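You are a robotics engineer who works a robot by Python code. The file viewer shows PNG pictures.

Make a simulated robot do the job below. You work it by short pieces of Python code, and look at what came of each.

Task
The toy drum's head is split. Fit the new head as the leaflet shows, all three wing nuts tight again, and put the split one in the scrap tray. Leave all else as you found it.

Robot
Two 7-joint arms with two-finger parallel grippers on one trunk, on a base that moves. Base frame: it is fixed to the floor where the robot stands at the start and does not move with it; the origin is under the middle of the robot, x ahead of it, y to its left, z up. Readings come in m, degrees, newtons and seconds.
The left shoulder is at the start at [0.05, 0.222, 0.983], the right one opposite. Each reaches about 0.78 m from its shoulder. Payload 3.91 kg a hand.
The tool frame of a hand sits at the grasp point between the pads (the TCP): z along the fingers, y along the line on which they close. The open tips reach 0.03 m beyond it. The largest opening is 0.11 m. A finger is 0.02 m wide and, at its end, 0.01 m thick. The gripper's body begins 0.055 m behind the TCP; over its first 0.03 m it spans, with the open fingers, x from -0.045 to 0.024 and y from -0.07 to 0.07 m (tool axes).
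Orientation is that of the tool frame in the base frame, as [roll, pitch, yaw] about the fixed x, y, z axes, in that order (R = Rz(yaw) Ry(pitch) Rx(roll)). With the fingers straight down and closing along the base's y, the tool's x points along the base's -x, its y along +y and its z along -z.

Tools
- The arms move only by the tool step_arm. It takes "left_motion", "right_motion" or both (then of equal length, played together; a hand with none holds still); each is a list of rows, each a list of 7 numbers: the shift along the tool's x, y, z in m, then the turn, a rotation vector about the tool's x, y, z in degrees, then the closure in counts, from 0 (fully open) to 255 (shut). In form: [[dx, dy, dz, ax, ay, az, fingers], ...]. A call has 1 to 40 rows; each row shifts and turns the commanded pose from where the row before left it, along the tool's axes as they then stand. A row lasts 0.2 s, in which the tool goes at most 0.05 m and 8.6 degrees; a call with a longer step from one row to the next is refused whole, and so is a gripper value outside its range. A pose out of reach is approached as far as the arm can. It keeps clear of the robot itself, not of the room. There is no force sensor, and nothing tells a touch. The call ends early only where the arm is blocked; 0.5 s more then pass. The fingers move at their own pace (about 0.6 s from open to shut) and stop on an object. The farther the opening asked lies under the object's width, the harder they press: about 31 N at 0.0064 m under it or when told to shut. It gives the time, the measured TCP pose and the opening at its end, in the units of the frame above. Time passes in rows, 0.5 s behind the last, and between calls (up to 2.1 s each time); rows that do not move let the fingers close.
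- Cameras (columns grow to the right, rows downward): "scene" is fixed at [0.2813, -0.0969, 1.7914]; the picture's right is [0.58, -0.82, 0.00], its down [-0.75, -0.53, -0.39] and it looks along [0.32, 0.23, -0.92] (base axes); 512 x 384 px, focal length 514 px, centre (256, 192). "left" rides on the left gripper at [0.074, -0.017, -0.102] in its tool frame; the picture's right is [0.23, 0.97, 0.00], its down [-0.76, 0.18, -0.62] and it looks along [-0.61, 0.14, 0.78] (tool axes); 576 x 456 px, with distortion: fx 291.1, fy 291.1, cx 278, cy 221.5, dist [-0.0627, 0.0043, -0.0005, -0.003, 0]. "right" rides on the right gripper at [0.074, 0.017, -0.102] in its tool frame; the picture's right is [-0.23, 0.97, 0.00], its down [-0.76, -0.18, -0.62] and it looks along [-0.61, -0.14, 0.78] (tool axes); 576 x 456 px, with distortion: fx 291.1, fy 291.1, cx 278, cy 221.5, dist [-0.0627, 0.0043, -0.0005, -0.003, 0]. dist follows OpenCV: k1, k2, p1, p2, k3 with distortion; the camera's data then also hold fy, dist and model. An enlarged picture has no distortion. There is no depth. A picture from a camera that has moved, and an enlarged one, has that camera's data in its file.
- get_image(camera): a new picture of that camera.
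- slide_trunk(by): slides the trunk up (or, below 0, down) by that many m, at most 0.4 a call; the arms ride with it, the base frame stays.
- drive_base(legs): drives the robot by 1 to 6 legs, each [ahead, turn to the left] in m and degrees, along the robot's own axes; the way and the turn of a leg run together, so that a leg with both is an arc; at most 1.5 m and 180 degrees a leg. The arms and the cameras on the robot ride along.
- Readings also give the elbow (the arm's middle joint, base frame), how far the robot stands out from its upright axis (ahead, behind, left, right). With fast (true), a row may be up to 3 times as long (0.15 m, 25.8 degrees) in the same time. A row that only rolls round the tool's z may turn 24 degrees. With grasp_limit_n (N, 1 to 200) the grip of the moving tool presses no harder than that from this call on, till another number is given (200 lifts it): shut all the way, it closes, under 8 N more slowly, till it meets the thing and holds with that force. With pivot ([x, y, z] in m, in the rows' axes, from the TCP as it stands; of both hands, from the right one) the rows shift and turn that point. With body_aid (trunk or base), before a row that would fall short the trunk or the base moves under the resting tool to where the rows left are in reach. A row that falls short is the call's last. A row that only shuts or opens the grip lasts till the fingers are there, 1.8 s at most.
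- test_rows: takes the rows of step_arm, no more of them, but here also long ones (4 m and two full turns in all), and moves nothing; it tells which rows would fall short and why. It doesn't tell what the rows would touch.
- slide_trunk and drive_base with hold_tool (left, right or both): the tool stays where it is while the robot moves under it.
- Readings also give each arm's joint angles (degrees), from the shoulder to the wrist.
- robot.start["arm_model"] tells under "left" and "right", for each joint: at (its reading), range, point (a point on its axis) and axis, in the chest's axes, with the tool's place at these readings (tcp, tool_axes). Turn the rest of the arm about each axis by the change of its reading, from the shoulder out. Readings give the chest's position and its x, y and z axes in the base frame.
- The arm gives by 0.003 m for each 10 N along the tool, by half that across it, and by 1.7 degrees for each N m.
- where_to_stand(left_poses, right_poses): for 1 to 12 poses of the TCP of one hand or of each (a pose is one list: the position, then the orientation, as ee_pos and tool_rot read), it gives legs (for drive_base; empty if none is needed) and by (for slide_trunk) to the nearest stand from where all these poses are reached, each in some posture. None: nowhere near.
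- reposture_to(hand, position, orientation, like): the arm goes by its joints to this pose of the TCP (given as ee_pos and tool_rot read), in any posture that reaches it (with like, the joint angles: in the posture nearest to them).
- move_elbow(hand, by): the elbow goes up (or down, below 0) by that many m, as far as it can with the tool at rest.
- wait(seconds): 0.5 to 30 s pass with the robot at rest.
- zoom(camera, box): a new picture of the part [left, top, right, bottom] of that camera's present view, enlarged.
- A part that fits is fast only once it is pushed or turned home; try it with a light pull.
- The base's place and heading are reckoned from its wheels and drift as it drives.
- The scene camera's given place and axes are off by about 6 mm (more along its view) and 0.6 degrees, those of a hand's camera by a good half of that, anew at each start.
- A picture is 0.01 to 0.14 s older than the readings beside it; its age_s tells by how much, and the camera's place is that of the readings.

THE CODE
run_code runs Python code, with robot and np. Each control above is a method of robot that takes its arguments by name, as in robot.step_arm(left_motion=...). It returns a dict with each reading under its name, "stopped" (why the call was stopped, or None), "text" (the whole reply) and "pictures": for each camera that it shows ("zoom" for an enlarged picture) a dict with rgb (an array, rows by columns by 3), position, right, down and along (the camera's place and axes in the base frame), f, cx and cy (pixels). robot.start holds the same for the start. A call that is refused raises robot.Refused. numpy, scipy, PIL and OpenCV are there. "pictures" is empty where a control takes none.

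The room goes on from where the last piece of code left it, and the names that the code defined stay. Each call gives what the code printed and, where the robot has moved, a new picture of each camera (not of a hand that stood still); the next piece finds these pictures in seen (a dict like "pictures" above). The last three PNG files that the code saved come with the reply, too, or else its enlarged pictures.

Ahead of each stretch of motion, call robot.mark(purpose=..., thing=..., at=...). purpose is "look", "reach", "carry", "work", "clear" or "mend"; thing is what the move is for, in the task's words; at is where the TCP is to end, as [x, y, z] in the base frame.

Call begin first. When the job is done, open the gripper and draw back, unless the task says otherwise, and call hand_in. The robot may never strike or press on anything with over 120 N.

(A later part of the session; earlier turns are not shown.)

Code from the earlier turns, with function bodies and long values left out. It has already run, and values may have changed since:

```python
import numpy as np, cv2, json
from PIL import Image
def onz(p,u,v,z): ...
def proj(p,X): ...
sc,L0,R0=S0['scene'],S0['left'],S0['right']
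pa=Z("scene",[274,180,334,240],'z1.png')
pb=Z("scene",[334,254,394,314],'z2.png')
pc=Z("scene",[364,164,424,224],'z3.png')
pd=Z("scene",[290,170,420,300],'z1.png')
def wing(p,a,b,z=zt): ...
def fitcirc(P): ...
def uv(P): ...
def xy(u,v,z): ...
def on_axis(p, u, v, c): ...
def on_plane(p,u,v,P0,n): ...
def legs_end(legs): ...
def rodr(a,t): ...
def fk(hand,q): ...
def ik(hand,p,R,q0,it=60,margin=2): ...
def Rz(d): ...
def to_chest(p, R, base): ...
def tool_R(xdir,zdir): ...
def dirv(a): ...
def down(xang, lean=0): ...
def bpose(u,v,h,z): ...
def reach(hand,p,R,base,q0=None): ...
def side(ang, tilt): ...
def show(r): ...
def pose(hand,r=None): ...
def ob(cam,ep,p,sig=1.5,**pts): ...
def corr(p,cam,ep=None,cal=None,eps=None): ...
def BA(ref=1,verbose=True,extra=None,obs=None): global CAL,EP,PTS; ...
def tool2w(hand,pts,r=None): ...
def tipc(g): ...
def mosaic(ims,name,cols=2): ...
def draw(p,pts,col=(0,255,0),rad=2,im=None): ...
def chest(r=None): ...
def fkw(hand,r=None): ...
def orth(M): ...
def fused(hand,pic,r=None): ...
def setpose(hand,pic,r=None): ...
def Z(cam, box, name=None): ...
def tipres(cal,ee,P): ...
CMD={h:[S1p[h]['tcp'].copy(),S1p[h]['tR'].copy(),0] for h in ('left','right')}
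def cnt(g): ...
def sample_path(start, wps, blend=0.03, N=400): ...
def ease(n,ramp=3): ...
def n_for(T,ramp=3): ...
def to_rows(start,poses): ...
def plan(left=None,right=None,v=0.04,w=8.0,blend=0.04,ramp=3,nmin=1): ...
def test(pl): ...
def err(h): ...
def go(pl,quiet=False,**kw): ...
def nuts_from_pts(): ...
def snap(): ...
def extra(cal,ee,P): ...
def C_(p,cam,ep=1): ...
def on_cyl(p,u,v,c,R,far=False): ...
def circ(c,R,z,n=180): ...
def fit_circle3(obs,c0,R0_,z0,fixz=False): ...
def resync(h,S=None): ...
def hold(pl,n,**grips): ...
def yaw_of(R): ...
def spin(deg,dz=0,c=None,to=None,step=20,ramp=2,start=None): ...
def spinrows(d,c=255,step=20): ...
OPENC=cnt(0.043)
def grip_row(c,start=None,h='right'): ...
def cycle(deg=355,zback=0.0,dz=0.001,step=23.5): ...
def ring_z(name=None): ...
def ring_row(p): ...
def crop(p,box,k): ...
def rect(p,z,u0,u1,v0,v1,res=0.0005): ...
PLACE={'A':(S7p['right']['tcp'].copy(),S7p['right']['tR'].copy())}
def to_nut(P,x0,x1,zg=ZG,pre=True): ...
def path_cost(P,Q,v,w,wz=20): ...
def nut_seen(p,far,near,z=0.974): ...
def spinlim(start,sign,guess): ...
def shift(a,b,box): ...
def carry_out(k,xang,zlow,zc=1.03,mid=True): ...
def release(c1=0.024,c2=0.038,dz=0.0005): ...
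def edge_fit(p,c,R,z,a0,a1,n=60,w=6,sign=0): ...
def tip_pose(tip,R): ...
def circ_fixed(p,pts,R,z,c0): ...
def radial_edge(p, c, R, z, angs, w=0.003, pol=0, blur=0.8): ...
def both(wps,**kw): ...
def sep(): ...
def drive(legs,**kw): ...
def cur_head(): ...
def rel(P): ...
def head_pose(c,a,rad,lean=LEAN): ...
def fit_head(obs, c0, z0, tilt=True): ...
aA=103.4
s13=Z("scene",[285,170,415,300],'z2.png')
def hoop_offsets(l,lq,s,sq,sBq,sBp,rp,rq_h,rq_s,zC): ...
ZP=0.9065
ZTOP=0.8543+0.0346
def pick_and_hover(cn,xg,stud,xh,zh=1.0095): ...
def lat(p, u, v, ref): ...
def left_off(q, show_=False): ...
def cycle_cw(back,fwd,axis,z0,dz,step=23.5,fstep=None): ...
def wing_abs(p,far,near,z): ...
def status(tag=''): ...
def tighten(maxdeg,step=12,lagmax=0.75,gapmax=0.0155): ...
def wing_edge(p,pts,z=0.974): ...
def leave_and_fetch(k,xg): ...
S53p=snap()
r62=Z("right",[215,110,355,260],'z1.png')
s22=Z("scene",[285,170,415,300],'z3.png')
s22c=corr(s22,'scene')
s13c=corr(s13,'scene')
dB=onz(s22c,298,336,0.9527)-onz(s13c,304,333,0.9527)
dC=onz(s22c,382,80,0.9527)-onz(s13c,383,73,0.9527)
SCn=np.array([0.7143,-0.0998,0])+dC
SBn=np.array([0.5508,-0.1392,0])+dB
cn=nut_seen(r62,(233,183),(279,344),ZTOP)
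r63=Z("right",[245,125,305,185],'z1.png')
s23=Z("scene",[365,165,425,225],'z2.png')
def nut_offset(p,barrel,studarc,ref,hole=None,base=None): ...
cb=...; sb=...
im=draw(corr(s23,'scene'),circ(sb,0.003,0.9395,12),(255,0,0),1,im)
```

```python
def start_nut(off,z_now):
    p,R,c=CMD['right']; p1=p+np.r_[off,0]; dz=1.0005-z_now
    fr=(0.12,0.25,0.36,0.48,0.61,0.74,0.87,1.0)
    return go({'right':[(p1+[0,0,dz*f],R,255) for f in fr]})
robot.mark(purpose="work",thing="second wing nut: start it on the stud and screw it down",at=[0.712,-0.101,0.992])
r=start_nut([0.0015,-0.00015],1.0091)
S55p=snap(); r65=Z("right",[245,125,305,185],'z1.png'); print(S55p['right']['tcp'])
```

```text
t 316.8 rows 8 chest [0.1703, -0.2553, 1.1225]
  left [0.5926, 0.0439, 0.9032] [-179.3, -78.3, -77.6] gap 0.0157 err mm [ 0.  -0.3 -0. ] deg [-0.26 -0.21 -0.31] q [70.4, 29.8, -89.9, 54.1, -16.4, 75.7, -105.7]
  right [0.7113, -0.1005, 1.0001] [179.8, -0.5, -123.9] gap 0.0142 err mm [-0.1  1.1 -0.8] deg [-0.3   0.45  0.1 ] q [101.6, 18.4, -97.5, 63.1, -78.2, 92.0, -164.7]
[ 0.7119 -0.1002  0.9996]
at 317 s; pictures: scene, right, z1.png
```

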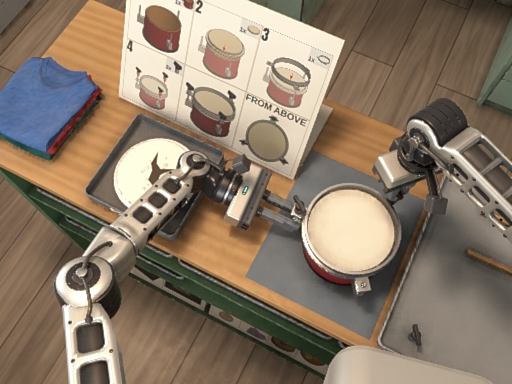

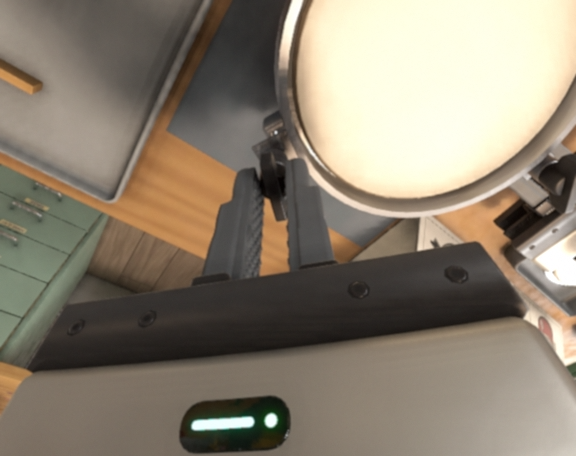

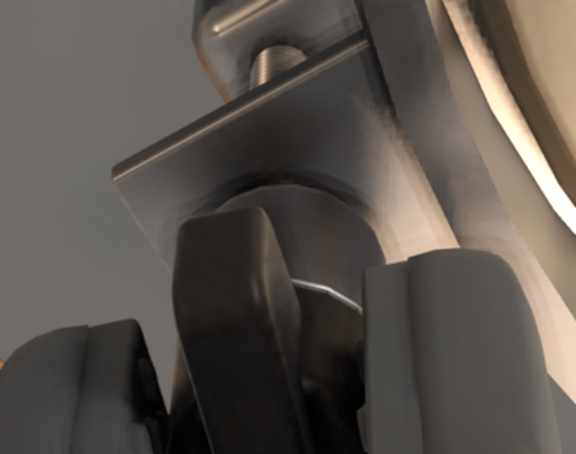

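```python
def screw_down(z_now,nfull,first=None):
    p,R,c=CMD['right']; dz=0.9937-z_now; off=p[2]-z_now
    go({'right':[(p+[0,0,dz*f],R,255) for f in (0.3,0.7,1.0)]},quiet=True); status('press')
    d1=first or spinlim(None,-1,358)-3; print('stroke',d1)
    r=go({'right':spin(-d1,dz=-0.001*d1/360,step=22,ramp=3)},quiet=True); status('first'); zs=[pose('right')[0][2]]
    AX=CMD['right'][0].copy(); back=spinlim(None,1,358)-3; print('back',back)
    for k in range(nfull):
        r=go(cycle_cw(back,back,AX,0.9917+off+0.004-0.001*(d1/360+k),-0.001),quiet=True); status(k)
        if r['stopped'] or err('right')[1][2]>1.0 or r['right_finger_gap']>0.0148: print('early resistance'); break
    return AX,d1,back
AXC,d1,back=screw_down(0.9998,3)
S56p=snap(); r66=Z("right",[215,110,355,260],'z1.png'); print(S56p['right']['tcp'])
```

```text
press cmd yaw -124.0 yaw lag 0.1 err [0.8 1.7 0.4] gap 0.0142 left [ 0.  -0.3 -0. ] [-0.26 -0.19 -0.31]
stroke 351
first cmd yaw -115.0 yaw lag -0.2 err [1.8 1.2 0.6] gap 0.0142 left [ 0.  -0.3 -0. ] [-0.26 -0.19 -0.31]
back 355
0 cmd yaw -115.0 yaw lag -0.1 err [ 1.6  1.1 -0.7] gap 0.0143 left [ 0.  -0.3 -0. ] [-0.27 -0.17 -0.41]
1 cmd yaw -115.0 yaw lag -0.1 err [ 1.7  1.1 -2.9] gap 0.0143 left [ 0.  -0.3 -0.1] [-0.27 -0.17 -0.41]
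2 cmd yaw -115.0 yaw lag -0.3 err [ 1.9  0.6 -1.7] gap 0.0138 left [ 0.  -0.4 -0.1] [-0.27 -0.17 -0.31]
[ 0.7133 -0.1017  0.9911]
at 348 s; pictures: scene, right, z1.png
```

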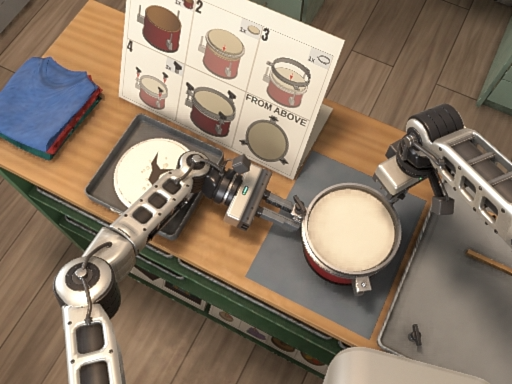

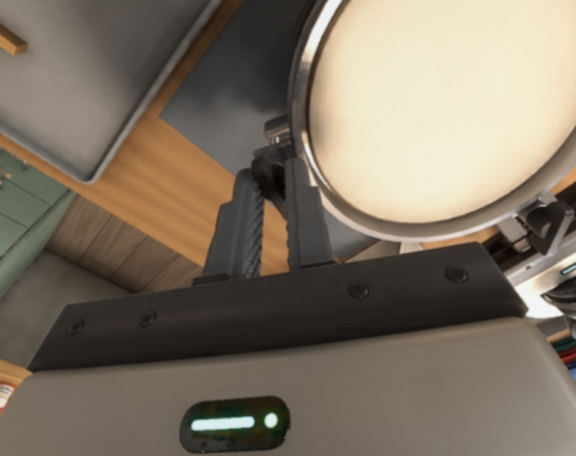

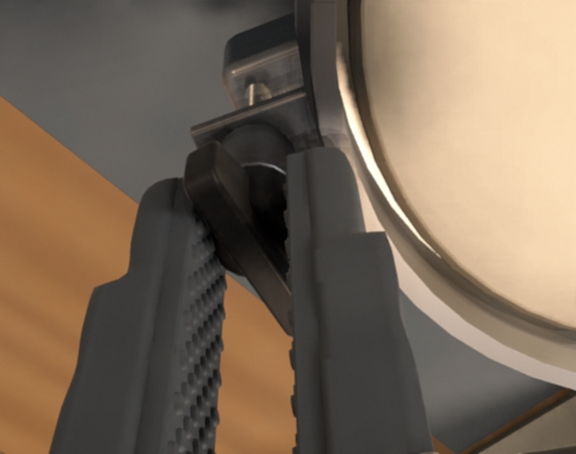

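```python
def final_tighten(back,quick,AX,zc):
    p,R,c=CMD['right']
    a=grip_row(OPENC); a+=spin(back,dz=zc-p[2],to=AX,start=a[-1],step=23.5,ramp=2); a+=grip_row(255,a[-1]); a+=spin(-quick,start=a[-1],step=15,ramp=1)
    go({'right':a},quiet=True); status('quick')
    return tighten(72,step=6,lagmax=1.55,gapmax=0.0151)
print(final_tighten(188,30,AXC+[0.001,0.0003,0],CMD['right'][0][2]))
S57p=snap(); r67=Z("right",[215,110,355,260],'z1.png'); print(S57p['right']['tcp'])
```

```text
quick cmd yaw 43.0 yaw lag 0.1 err [-0.   0.9 -2.4] gap 0.014 left [ 0.  -0.4 -0.1] [-0.27 -0.17 -0.31]
6 cmd yaw 37.0 yaw lag 0.5 err [ 0.1  1.  -2.4] gap 0.0142 left [ 0.  -0.4 -0.1] [-0.27 -0.15 -0.41]
12 cmd yaw 31.0 yaw lag 0.6 err [ 0.1  1.  -2.4] gap 0.0143 left [ 0.  -0.4 -0.1] [-0.27 -0.15 -0.41]
18 cmd yaw 25.0 yaw lag 2.3 err [-0.5  0.5 -2.4] gap 0.0154 left [ 0.3 -0.2 -0.1] [-0.27 -0.15 -0.71]
True
[ 0.713  -0.1009  0.9906]
at 354 s; pictures: scene, right, z1.png
```

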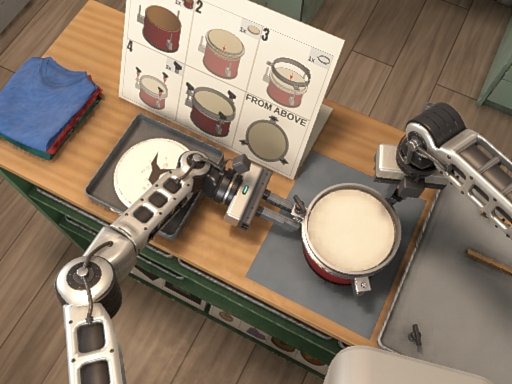

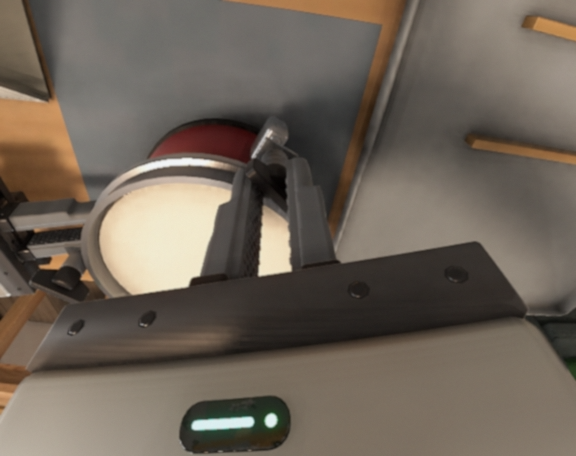

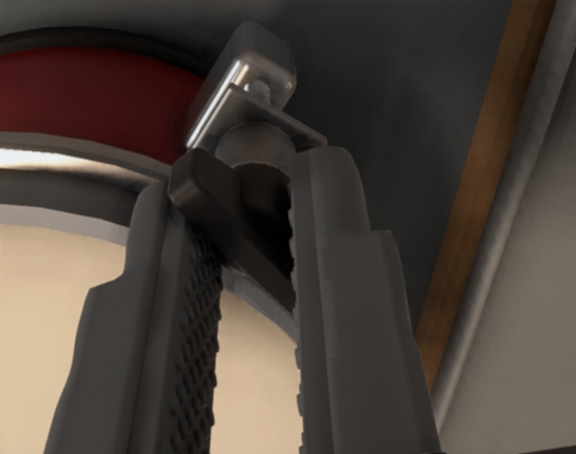

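```python
print(wing_abs(S53p['right'],(272,12),(309,102),ZTOP))
r=leave_and_fetch('B',221)
S58p=snap(); r68=Z("right",[215,110,355,260],'z1.png'); s24=Z("scene",[285,170,415,300],'z3.png')
```

```text
-141.7638832509451
37.00000000000003 28 every row is in reach
t 360.6 rows 28 chest [0.17, -0.2547, 1.1231]
  left [0.5927, 0.044, 0.9031] [-179.6, -78.3, -77.7] gap 0.0156 err mm [ 0.1 -0.2 -0.1] deg [-0.27 -0.15 -0.71] q [70.4, 29.7, -89.9, 54.0, -16.4, 75.8, -105.7]
  right [0.5427, -0.2586, 0.9062] [-179.9, -0.3, -139.0] gap 0.0342 err mm [ 0.8  0.7 -0.3] deg [-0.27  0.16  0.  ] q [99.0, 52.1, -105.7, 129.6, -91.0, 80.0, -117.0]
at 361 s; pictures: scene, right, z1.png, z3.png
```

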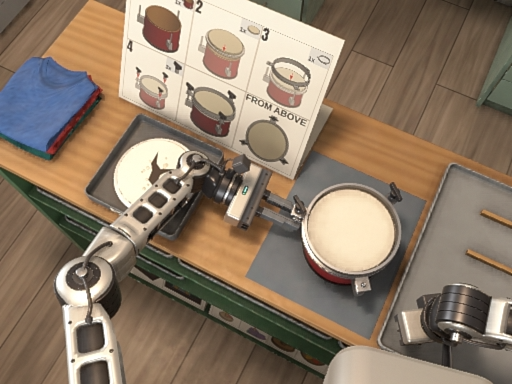

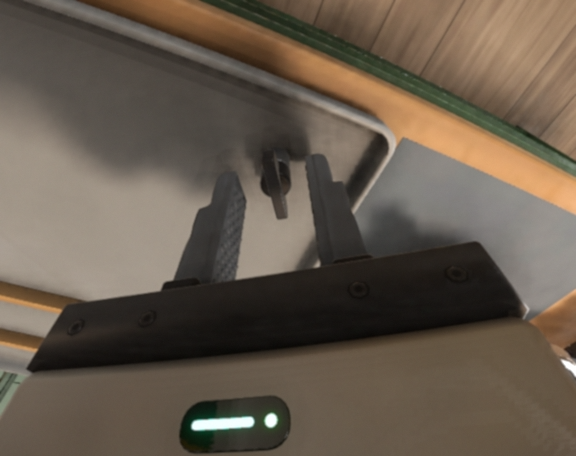

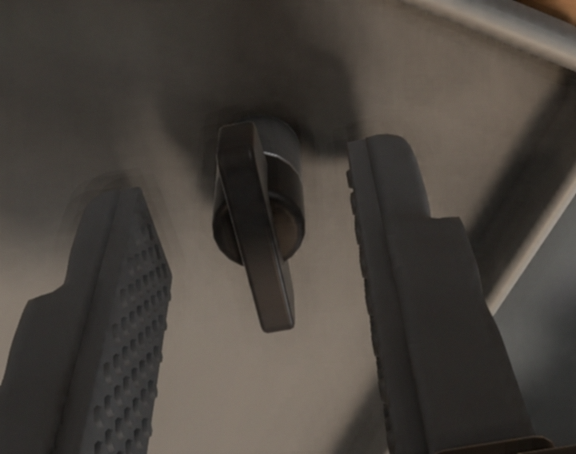

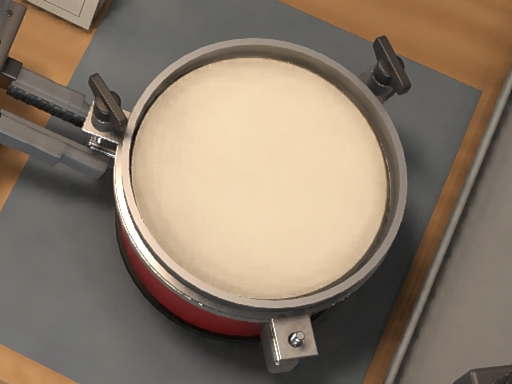

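```python
cn=nut_seen(r68,(235,162),(278,329),ZTOP); resync('right',S58p)
r=pick_and_hover(cn+[-0.0002,0,0],221,SBn+[0.0008,0,0],245)
S59p=snap(); r69=Z("right",[245,125,305,185],'z1.png'); l32=Z("left",[385,0,435,45],'z2.png')
```

```text
wing [ 0.5417 -0.2586  0.8889] 0.0326 -140.1 tcp [ 0.5431 -0.2586  0.9057] off mm [-1.3094 -0.03  ]
gap 0.0139
12 every row is in reach
t 364.3 rows 12 chest [0.1702, -0.2544, 1.1206]
  left [0.5926, 0.044, 0.9031] [-179.6, -78.3, -77.6] gap 0.0156 err mm [ 0.  -0.2 -0.1] deg [-0.27 -0.15 -0.61] q [70.5, 29.8, -89.9, 54.2, -16.4, 75.7, -105.5]
  right [0.5469, -0.137, 1.0109] [-180.0, 0.3, -114.8] gap 0.0139 err mm [-1.3  0.3  1.4] deg [ 0.27 -0.13  0.2 ] q [106.8, 28.6, -94.2, 107.3, -75.0, 89.1, -139.8]
at 364 s; pictures: scene, right, z1.png, z2.png
```

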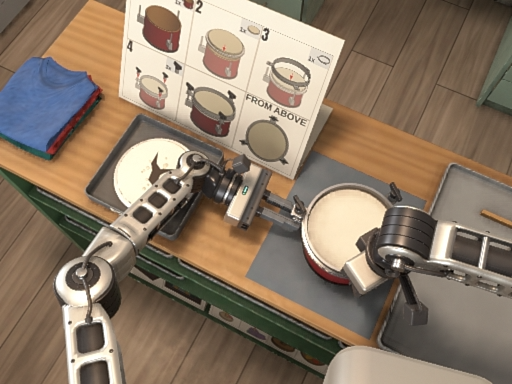

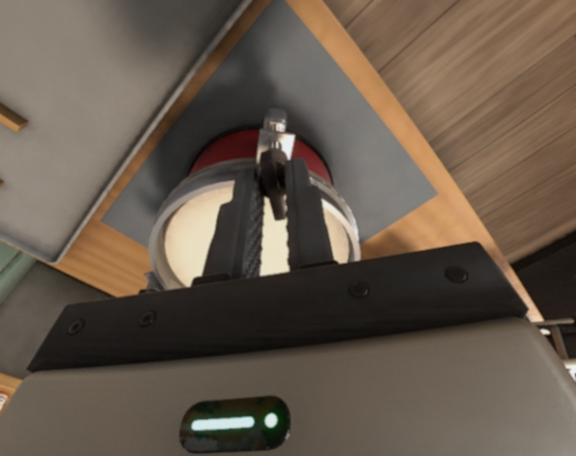

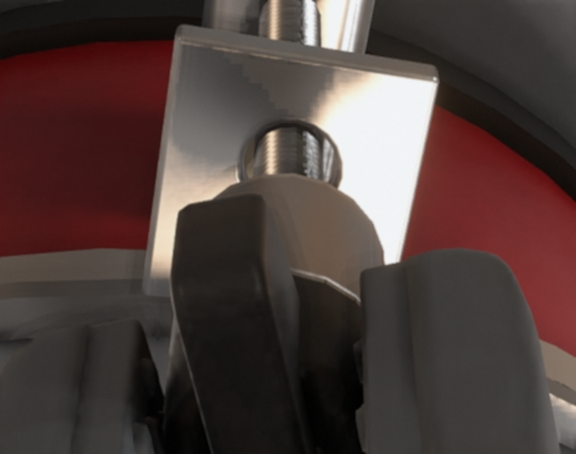

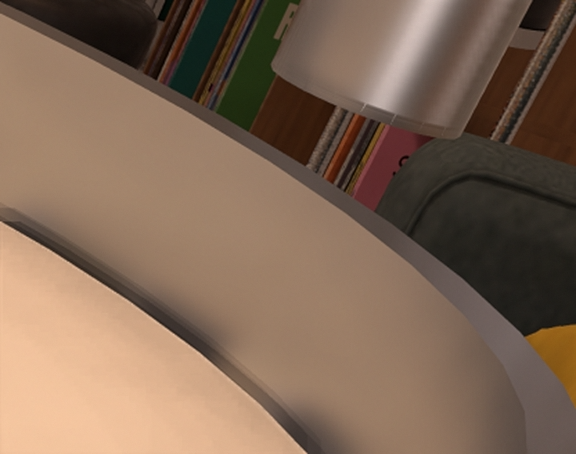

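```python
cb,sb=nut_offset(r69,[(217,197),(240,183),(280,174),(318,180),(352,200),(375,228),(383,262)],[(257,150),(267,133),(290,126),(312,133),(323,150)],SBn,
   hole=[(237,172),(250,139),(290,119),(328,134),(343,170)])
off=sb-cb
robot.mark(purpose="work",thing="third wing nut: start it on the stud and screw it down",at=[*sb.round(3),0.992])
r=start_nut(off,r69['tcp'][2])
S60p=snap(); r70=Z("right",[245,125,305,185],'z1.png'); print(S60p['right']['tcp'])
```

```text
barrel [ 0.5472 -0.1378] [-0.1 -0.   0.1  0.1  0.   0.  -0.1] stud [ 0.5471 -0.137 ] [-0.1  0.1 -0.   0.  -0.1] tcp [ 0.5471 -0.1377  1.01  ] nut-stud mm [ 0.1044 -0.7952]
hole (array([ 0.5468, -0.1372]), array([ 0.2, -0.1,  0. ,  0.1,  0.1]))
t 366.1 rows 8 chest [0.1702, -0.2544, 1.1207]
  left [0.5926, 0.044, 0.9031] [-179.6, -78.3, -77.6] gap 0.0156 err mm [ 0.  -0.2 -0.1] deg [-0.27 -0.15 -0.61] q [70.5, 29.8, -89.9, 54.2, -16.4, 75.7, -105.5]
  right [0.5466, -0.1365, 0.9989] [-180.0, 0.3, -114.8] gap 0.0139 err mm [-1.5 -0.  -1.1] deg [ 0.27 -0.13  0.2 ] q [106.7, 28.4, -96.0, 107.7, -75.6, 87.4, -139.7]
[ 0.5474 -0.1371  0.9992]
at 366 s; pictures: scene, right, z1.png
```

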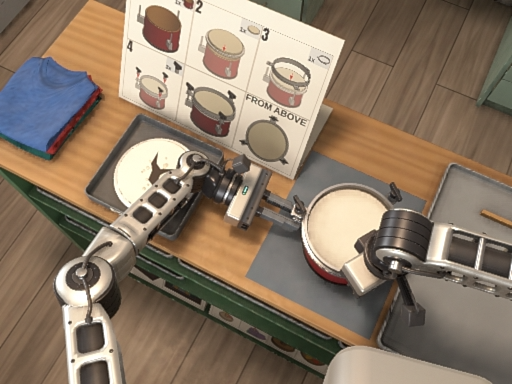

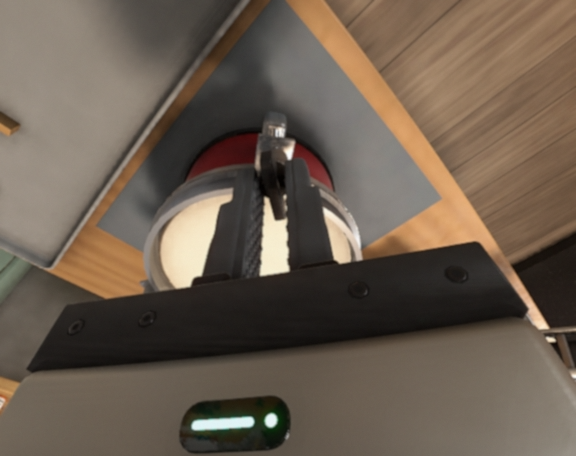

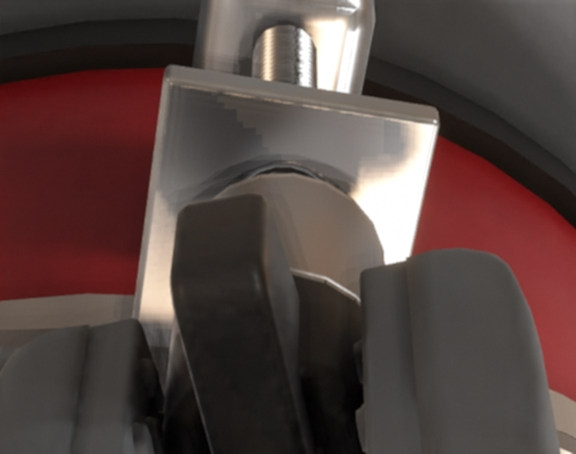

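```python
AXB,d1,back=screw_down(0.9992,3)
S61p=snap(); r71=Z("right",[215,110,355,260],'z1.png'); print(S61p['right']['tcp'],d1,back)
```

```text
press cmd yaw -115.0 yaw lag 0.2 err [-0.7 -0.4  0.4] gap 0.0139 left [-0.1 -0.3 -0.1] [-0.27 -0.17 -0.51]
stroke 343
first cmd yaw -98.0 yaw lag -0.0 err [-0.6 -1.4 -0.1] gap 0.0139 left [-0.1 -0.3 -0.1] [-0.27 -0.15 -0.61]
back 355
0 cmd yaw -98.0 yaw lag -0.4 err [-1.8 -2.1 -1.1] gap 0.0143 left [-0.1 -0.3 -0.1] [-0.27 -0.15 -0.51]
1 cmd yaw -98.0 yaw lag -0.1 err [-0.6  1.1 -0.9] gap 0.0143 left [-0.2 -0.3 -0.1] [-0.18 -0.13 -0.51]
2 cmd yaw -98.0 yaw lag -0.2 err [-0.5 -1.2 -2. ] gap 0.014 left [-0.2 -0.2 -0.1] [-0.18 -0.13 -0.51]
[ 0.5479 -0.1382  0.9908] 343 355
at 396 s; pictures: scene, right, z1.png
```

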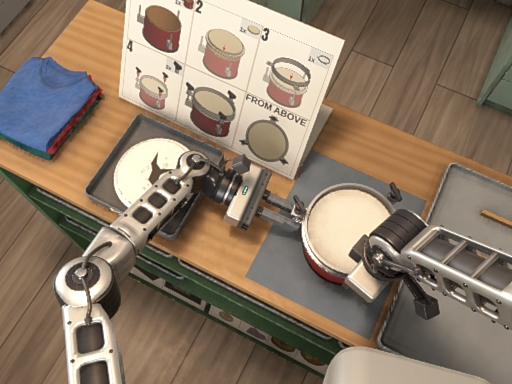

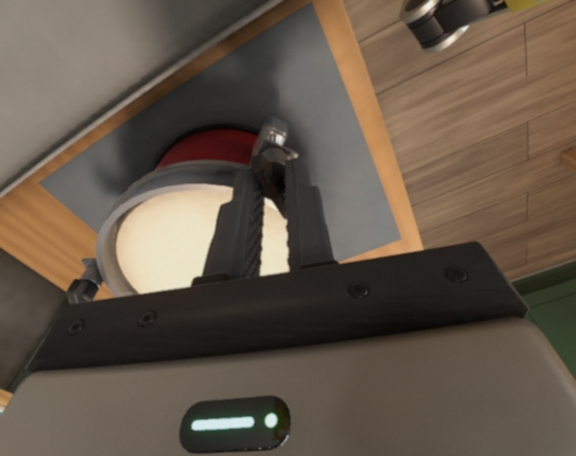

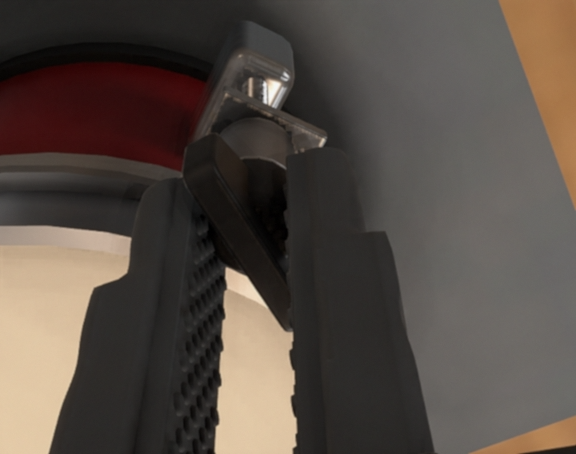

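```python
print(final_tighten(188,38,AXB+[-0.0003,-0.0003,0],CMD['right'][0][2]))
S62p=snap(); r72=Z("right",[215,110,355,260],'z1.png'); print(S62p['right']['tcp'])
```

```text
quick cmd yaw 52.0 yaw lag 0.2 err [-0.2 -1.  -2.3] gap 0.0141 left [-0.2 -0.3 -0.1] [-0.18 -0.13 -0.51]
6 cmd yaw 46.0 yaw lag 0.4 err [-0.  -1.1 -2.4] gap 0.0145 left [-0.2 -0.3 -0.1] [-0.18 -0.13 -0.51]
12 cmd yaw 40.0 yaw lag 0.7 err [ 0.1 -1.1 -2.4] gap 0.0148 left [-0.2 -0.3 -0.1] [-0.18 -0.13 -0.51]
18 cmd yaw 34.0 yaw lag 1.8 err [-0.5 -1.1 -2.4] gap 0.015 left [-0.1 -0.2 -0.1] [-0.18 -0.12 -0.71]
True
[ 0.5479 -0.1375  0.9902]
at 402 s; pictures: scene, right, z1.png
```

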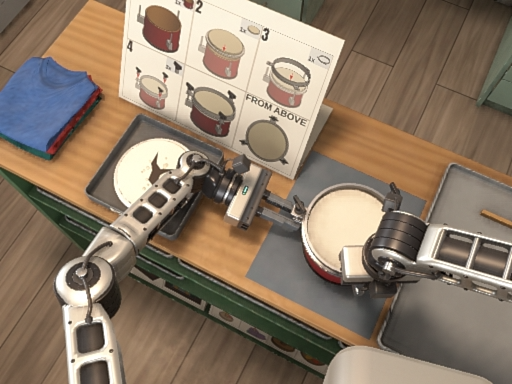

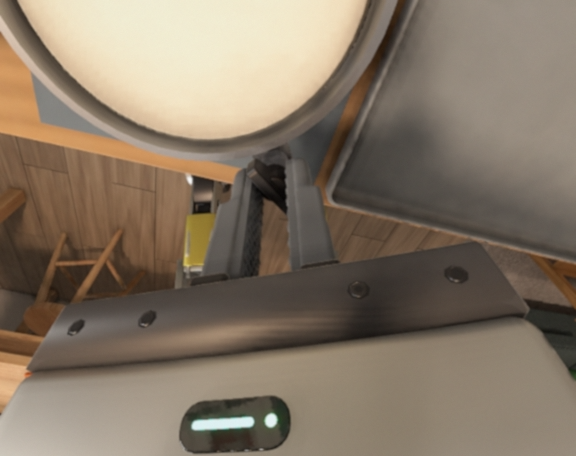

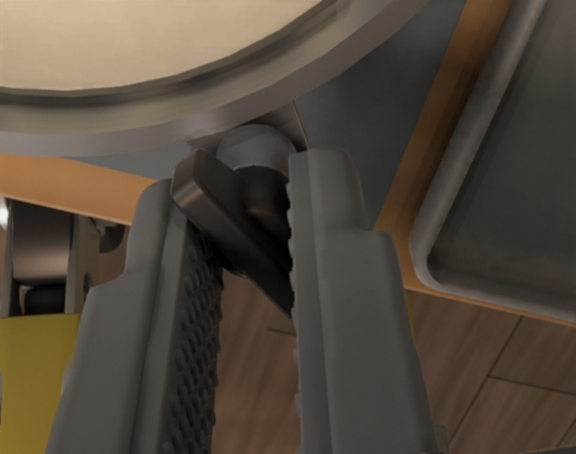

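```python
pR,RRc,_=CMD['right']; pL,RLc,_=CMD['left']
endR=np.array([0.53,-0.30,1.10]); endL=np.array([0.52,0.16,1.06])
robot.mark(purpose="clear",thing="toy drum, finished",at=endR.tolist())
R2=Rz(6)@RRc; R3=Rz(12)@RRc
go({'right':[(pR,R2,cnt(0.022)),(pR+[0,0,0.004],R3,cnt(0.04))],'left':[(pL,RLc,cnt(0.03)),(pL-RLc[:,2]*0.004,RLc,cnt(0.044))]},quiet=True)
pl=plan(right=[(pR+[0,0,0.05],R3,cnt(0.045)),(endR,R3,0)],left=[(pL-RLc[:,2]*0.045,RLc,cnt(0.05)),(endL,side(aA,30),0)],v=0.03,ramp=3,blend=0.03)
t=test(pl); print(t); assert 'every row' in t
r=go(pl)
S63p=snap(); f1=Z("scene",[285,170,415,300]); mosaic([pd['rgb'],f1['rgb']],'z1.png'); mosaic([sc['rgb'],S63p['scene']['rgb']],'z2.png')
```

```text
every row is in reach
t 406.0 rows 11 chest [0.1695, -0.2544, 1.1214]
  left [0.519, 0.1615, 1.0576] [-179.1, -60.1, -77.2] gap 0.1085 err mm [-1.   1.5 -2.4] deg [ 0.   -0.46  0.18] q [94.3, 49.8, -91.2, 67.1, -28.4, 88.0, -86.0]
  right [0.5282, -0.3001, 1.0968] [179.8, -0.3, 46.0] gap 0.1078 err mm [-1.8 -0.1 -3.2] deg [ 0.08 -0.35 -0.  ] q [144.9, 55.8, -114.1, 127.1, -53.5, 91.5, 46.4]
at 406 s; pictures: scene, right, left, z1.png, z2.png
```

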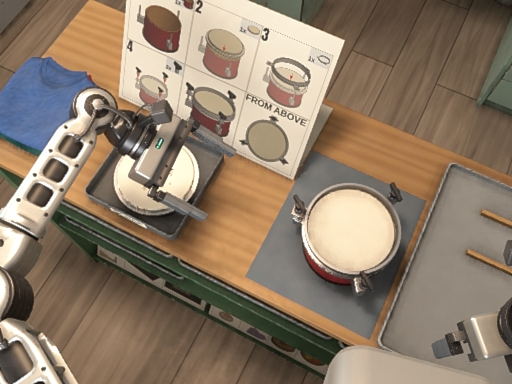

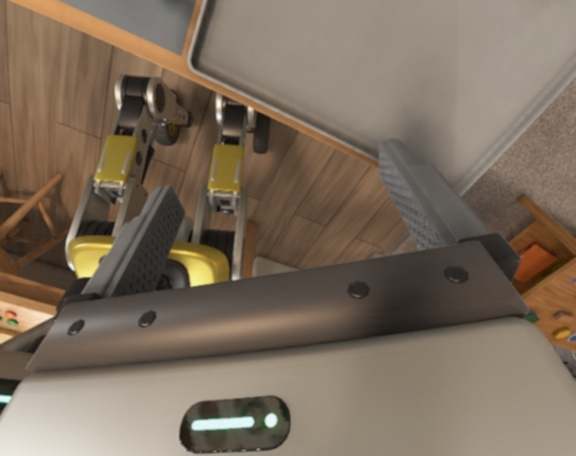

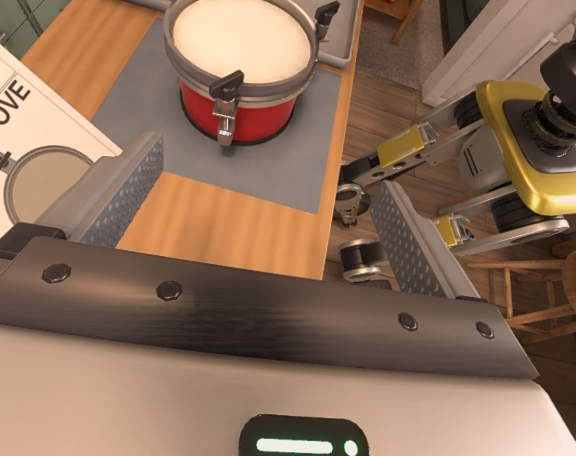

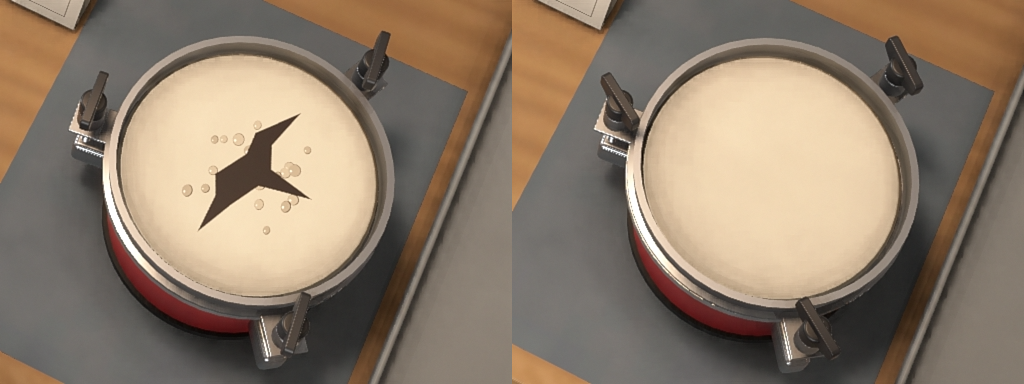

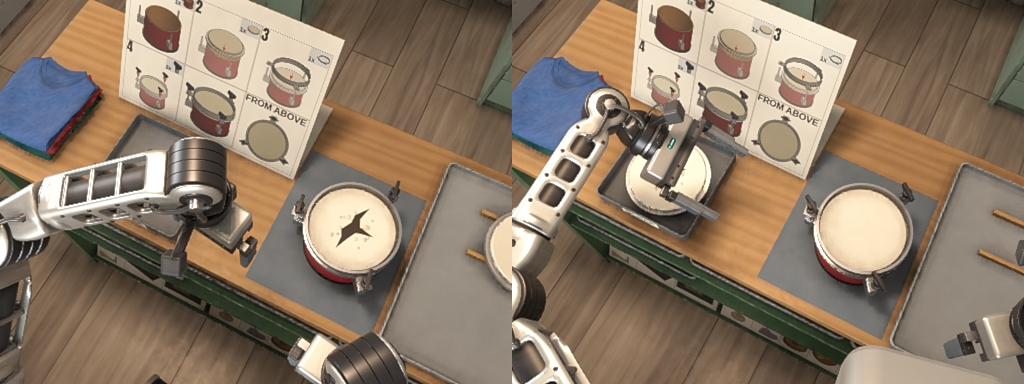

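```python
g1=Z("left",[195,60,265,125]); g2=Z("left",[295,0,360,55]); mosaic([g1['rgb'],g2['rgb']],'z1.png')
g3=Z("scene",[364,164,424,224]); g4=Z("scene",[334,254,394,314]); g5=Z("scene",[274,180,334,240]); mosaic([pc['rgb'],pb['rgb'],pa['rgb'],g3['rgb'],g4['rgb'],g5['rgb']],'z2.png',3)
for nm,box in dict(leaflet=(230,20,335,100),sticks=(462,205,500,268),tray=(440,158,480,200),mat=(245,255,275,290),shirts=(5,65,60,110)).items(): print(nm,shift(sc,S63p['scene'],box))
```

```text
leaflet (array([0.02, 0.01], dtype=float32), 0.98)
sticks (array([4.25, 1.64], dtype=float32), 0.399)
tray (array([0.08, 0.05], dtype=float32), 0.971)
mat None
shirts (array([ 0.  , -0.04], dtype=float32), 0.981)
at 406 s; pictures: z1.png, z2.png
```

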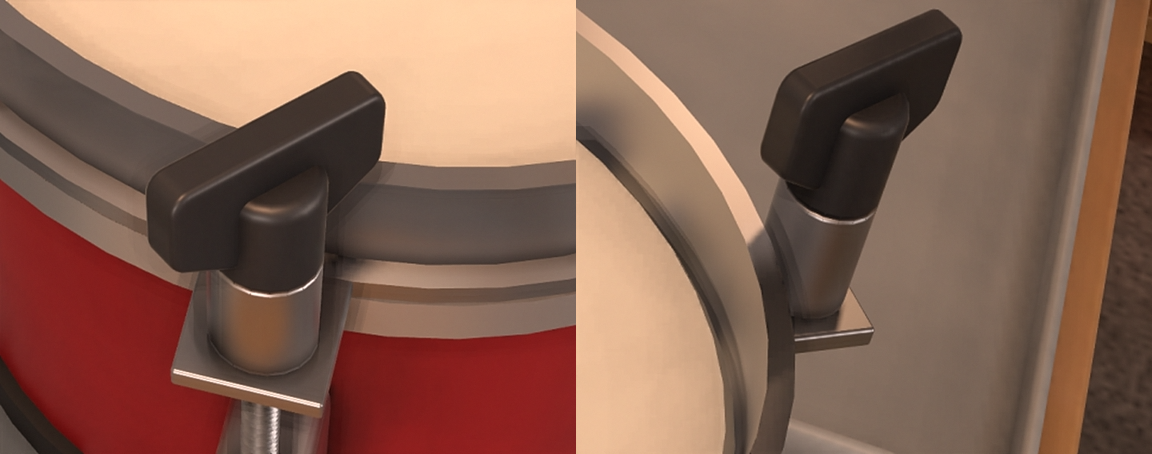

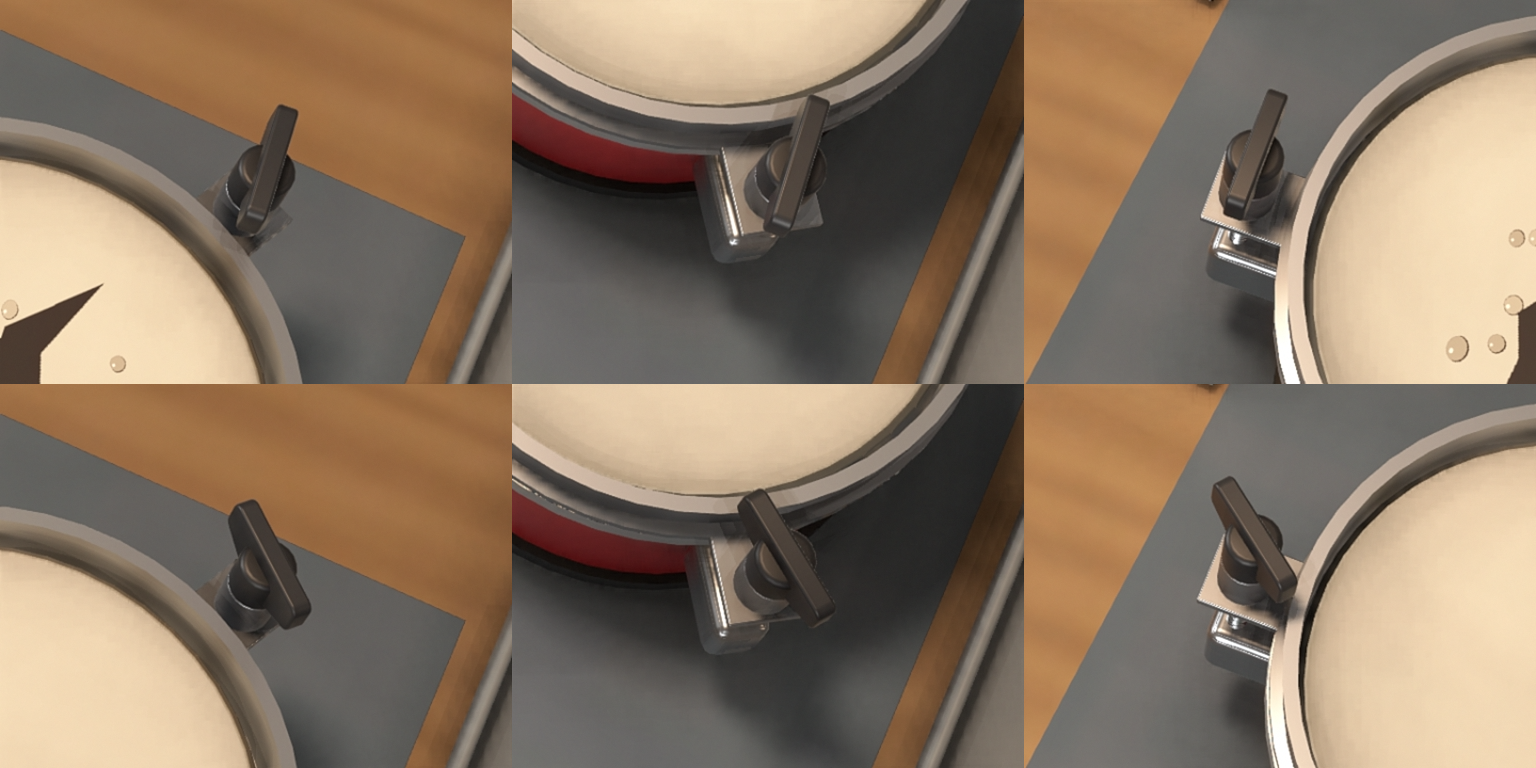

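Request:
hand_in()

```text
Handed in.
```

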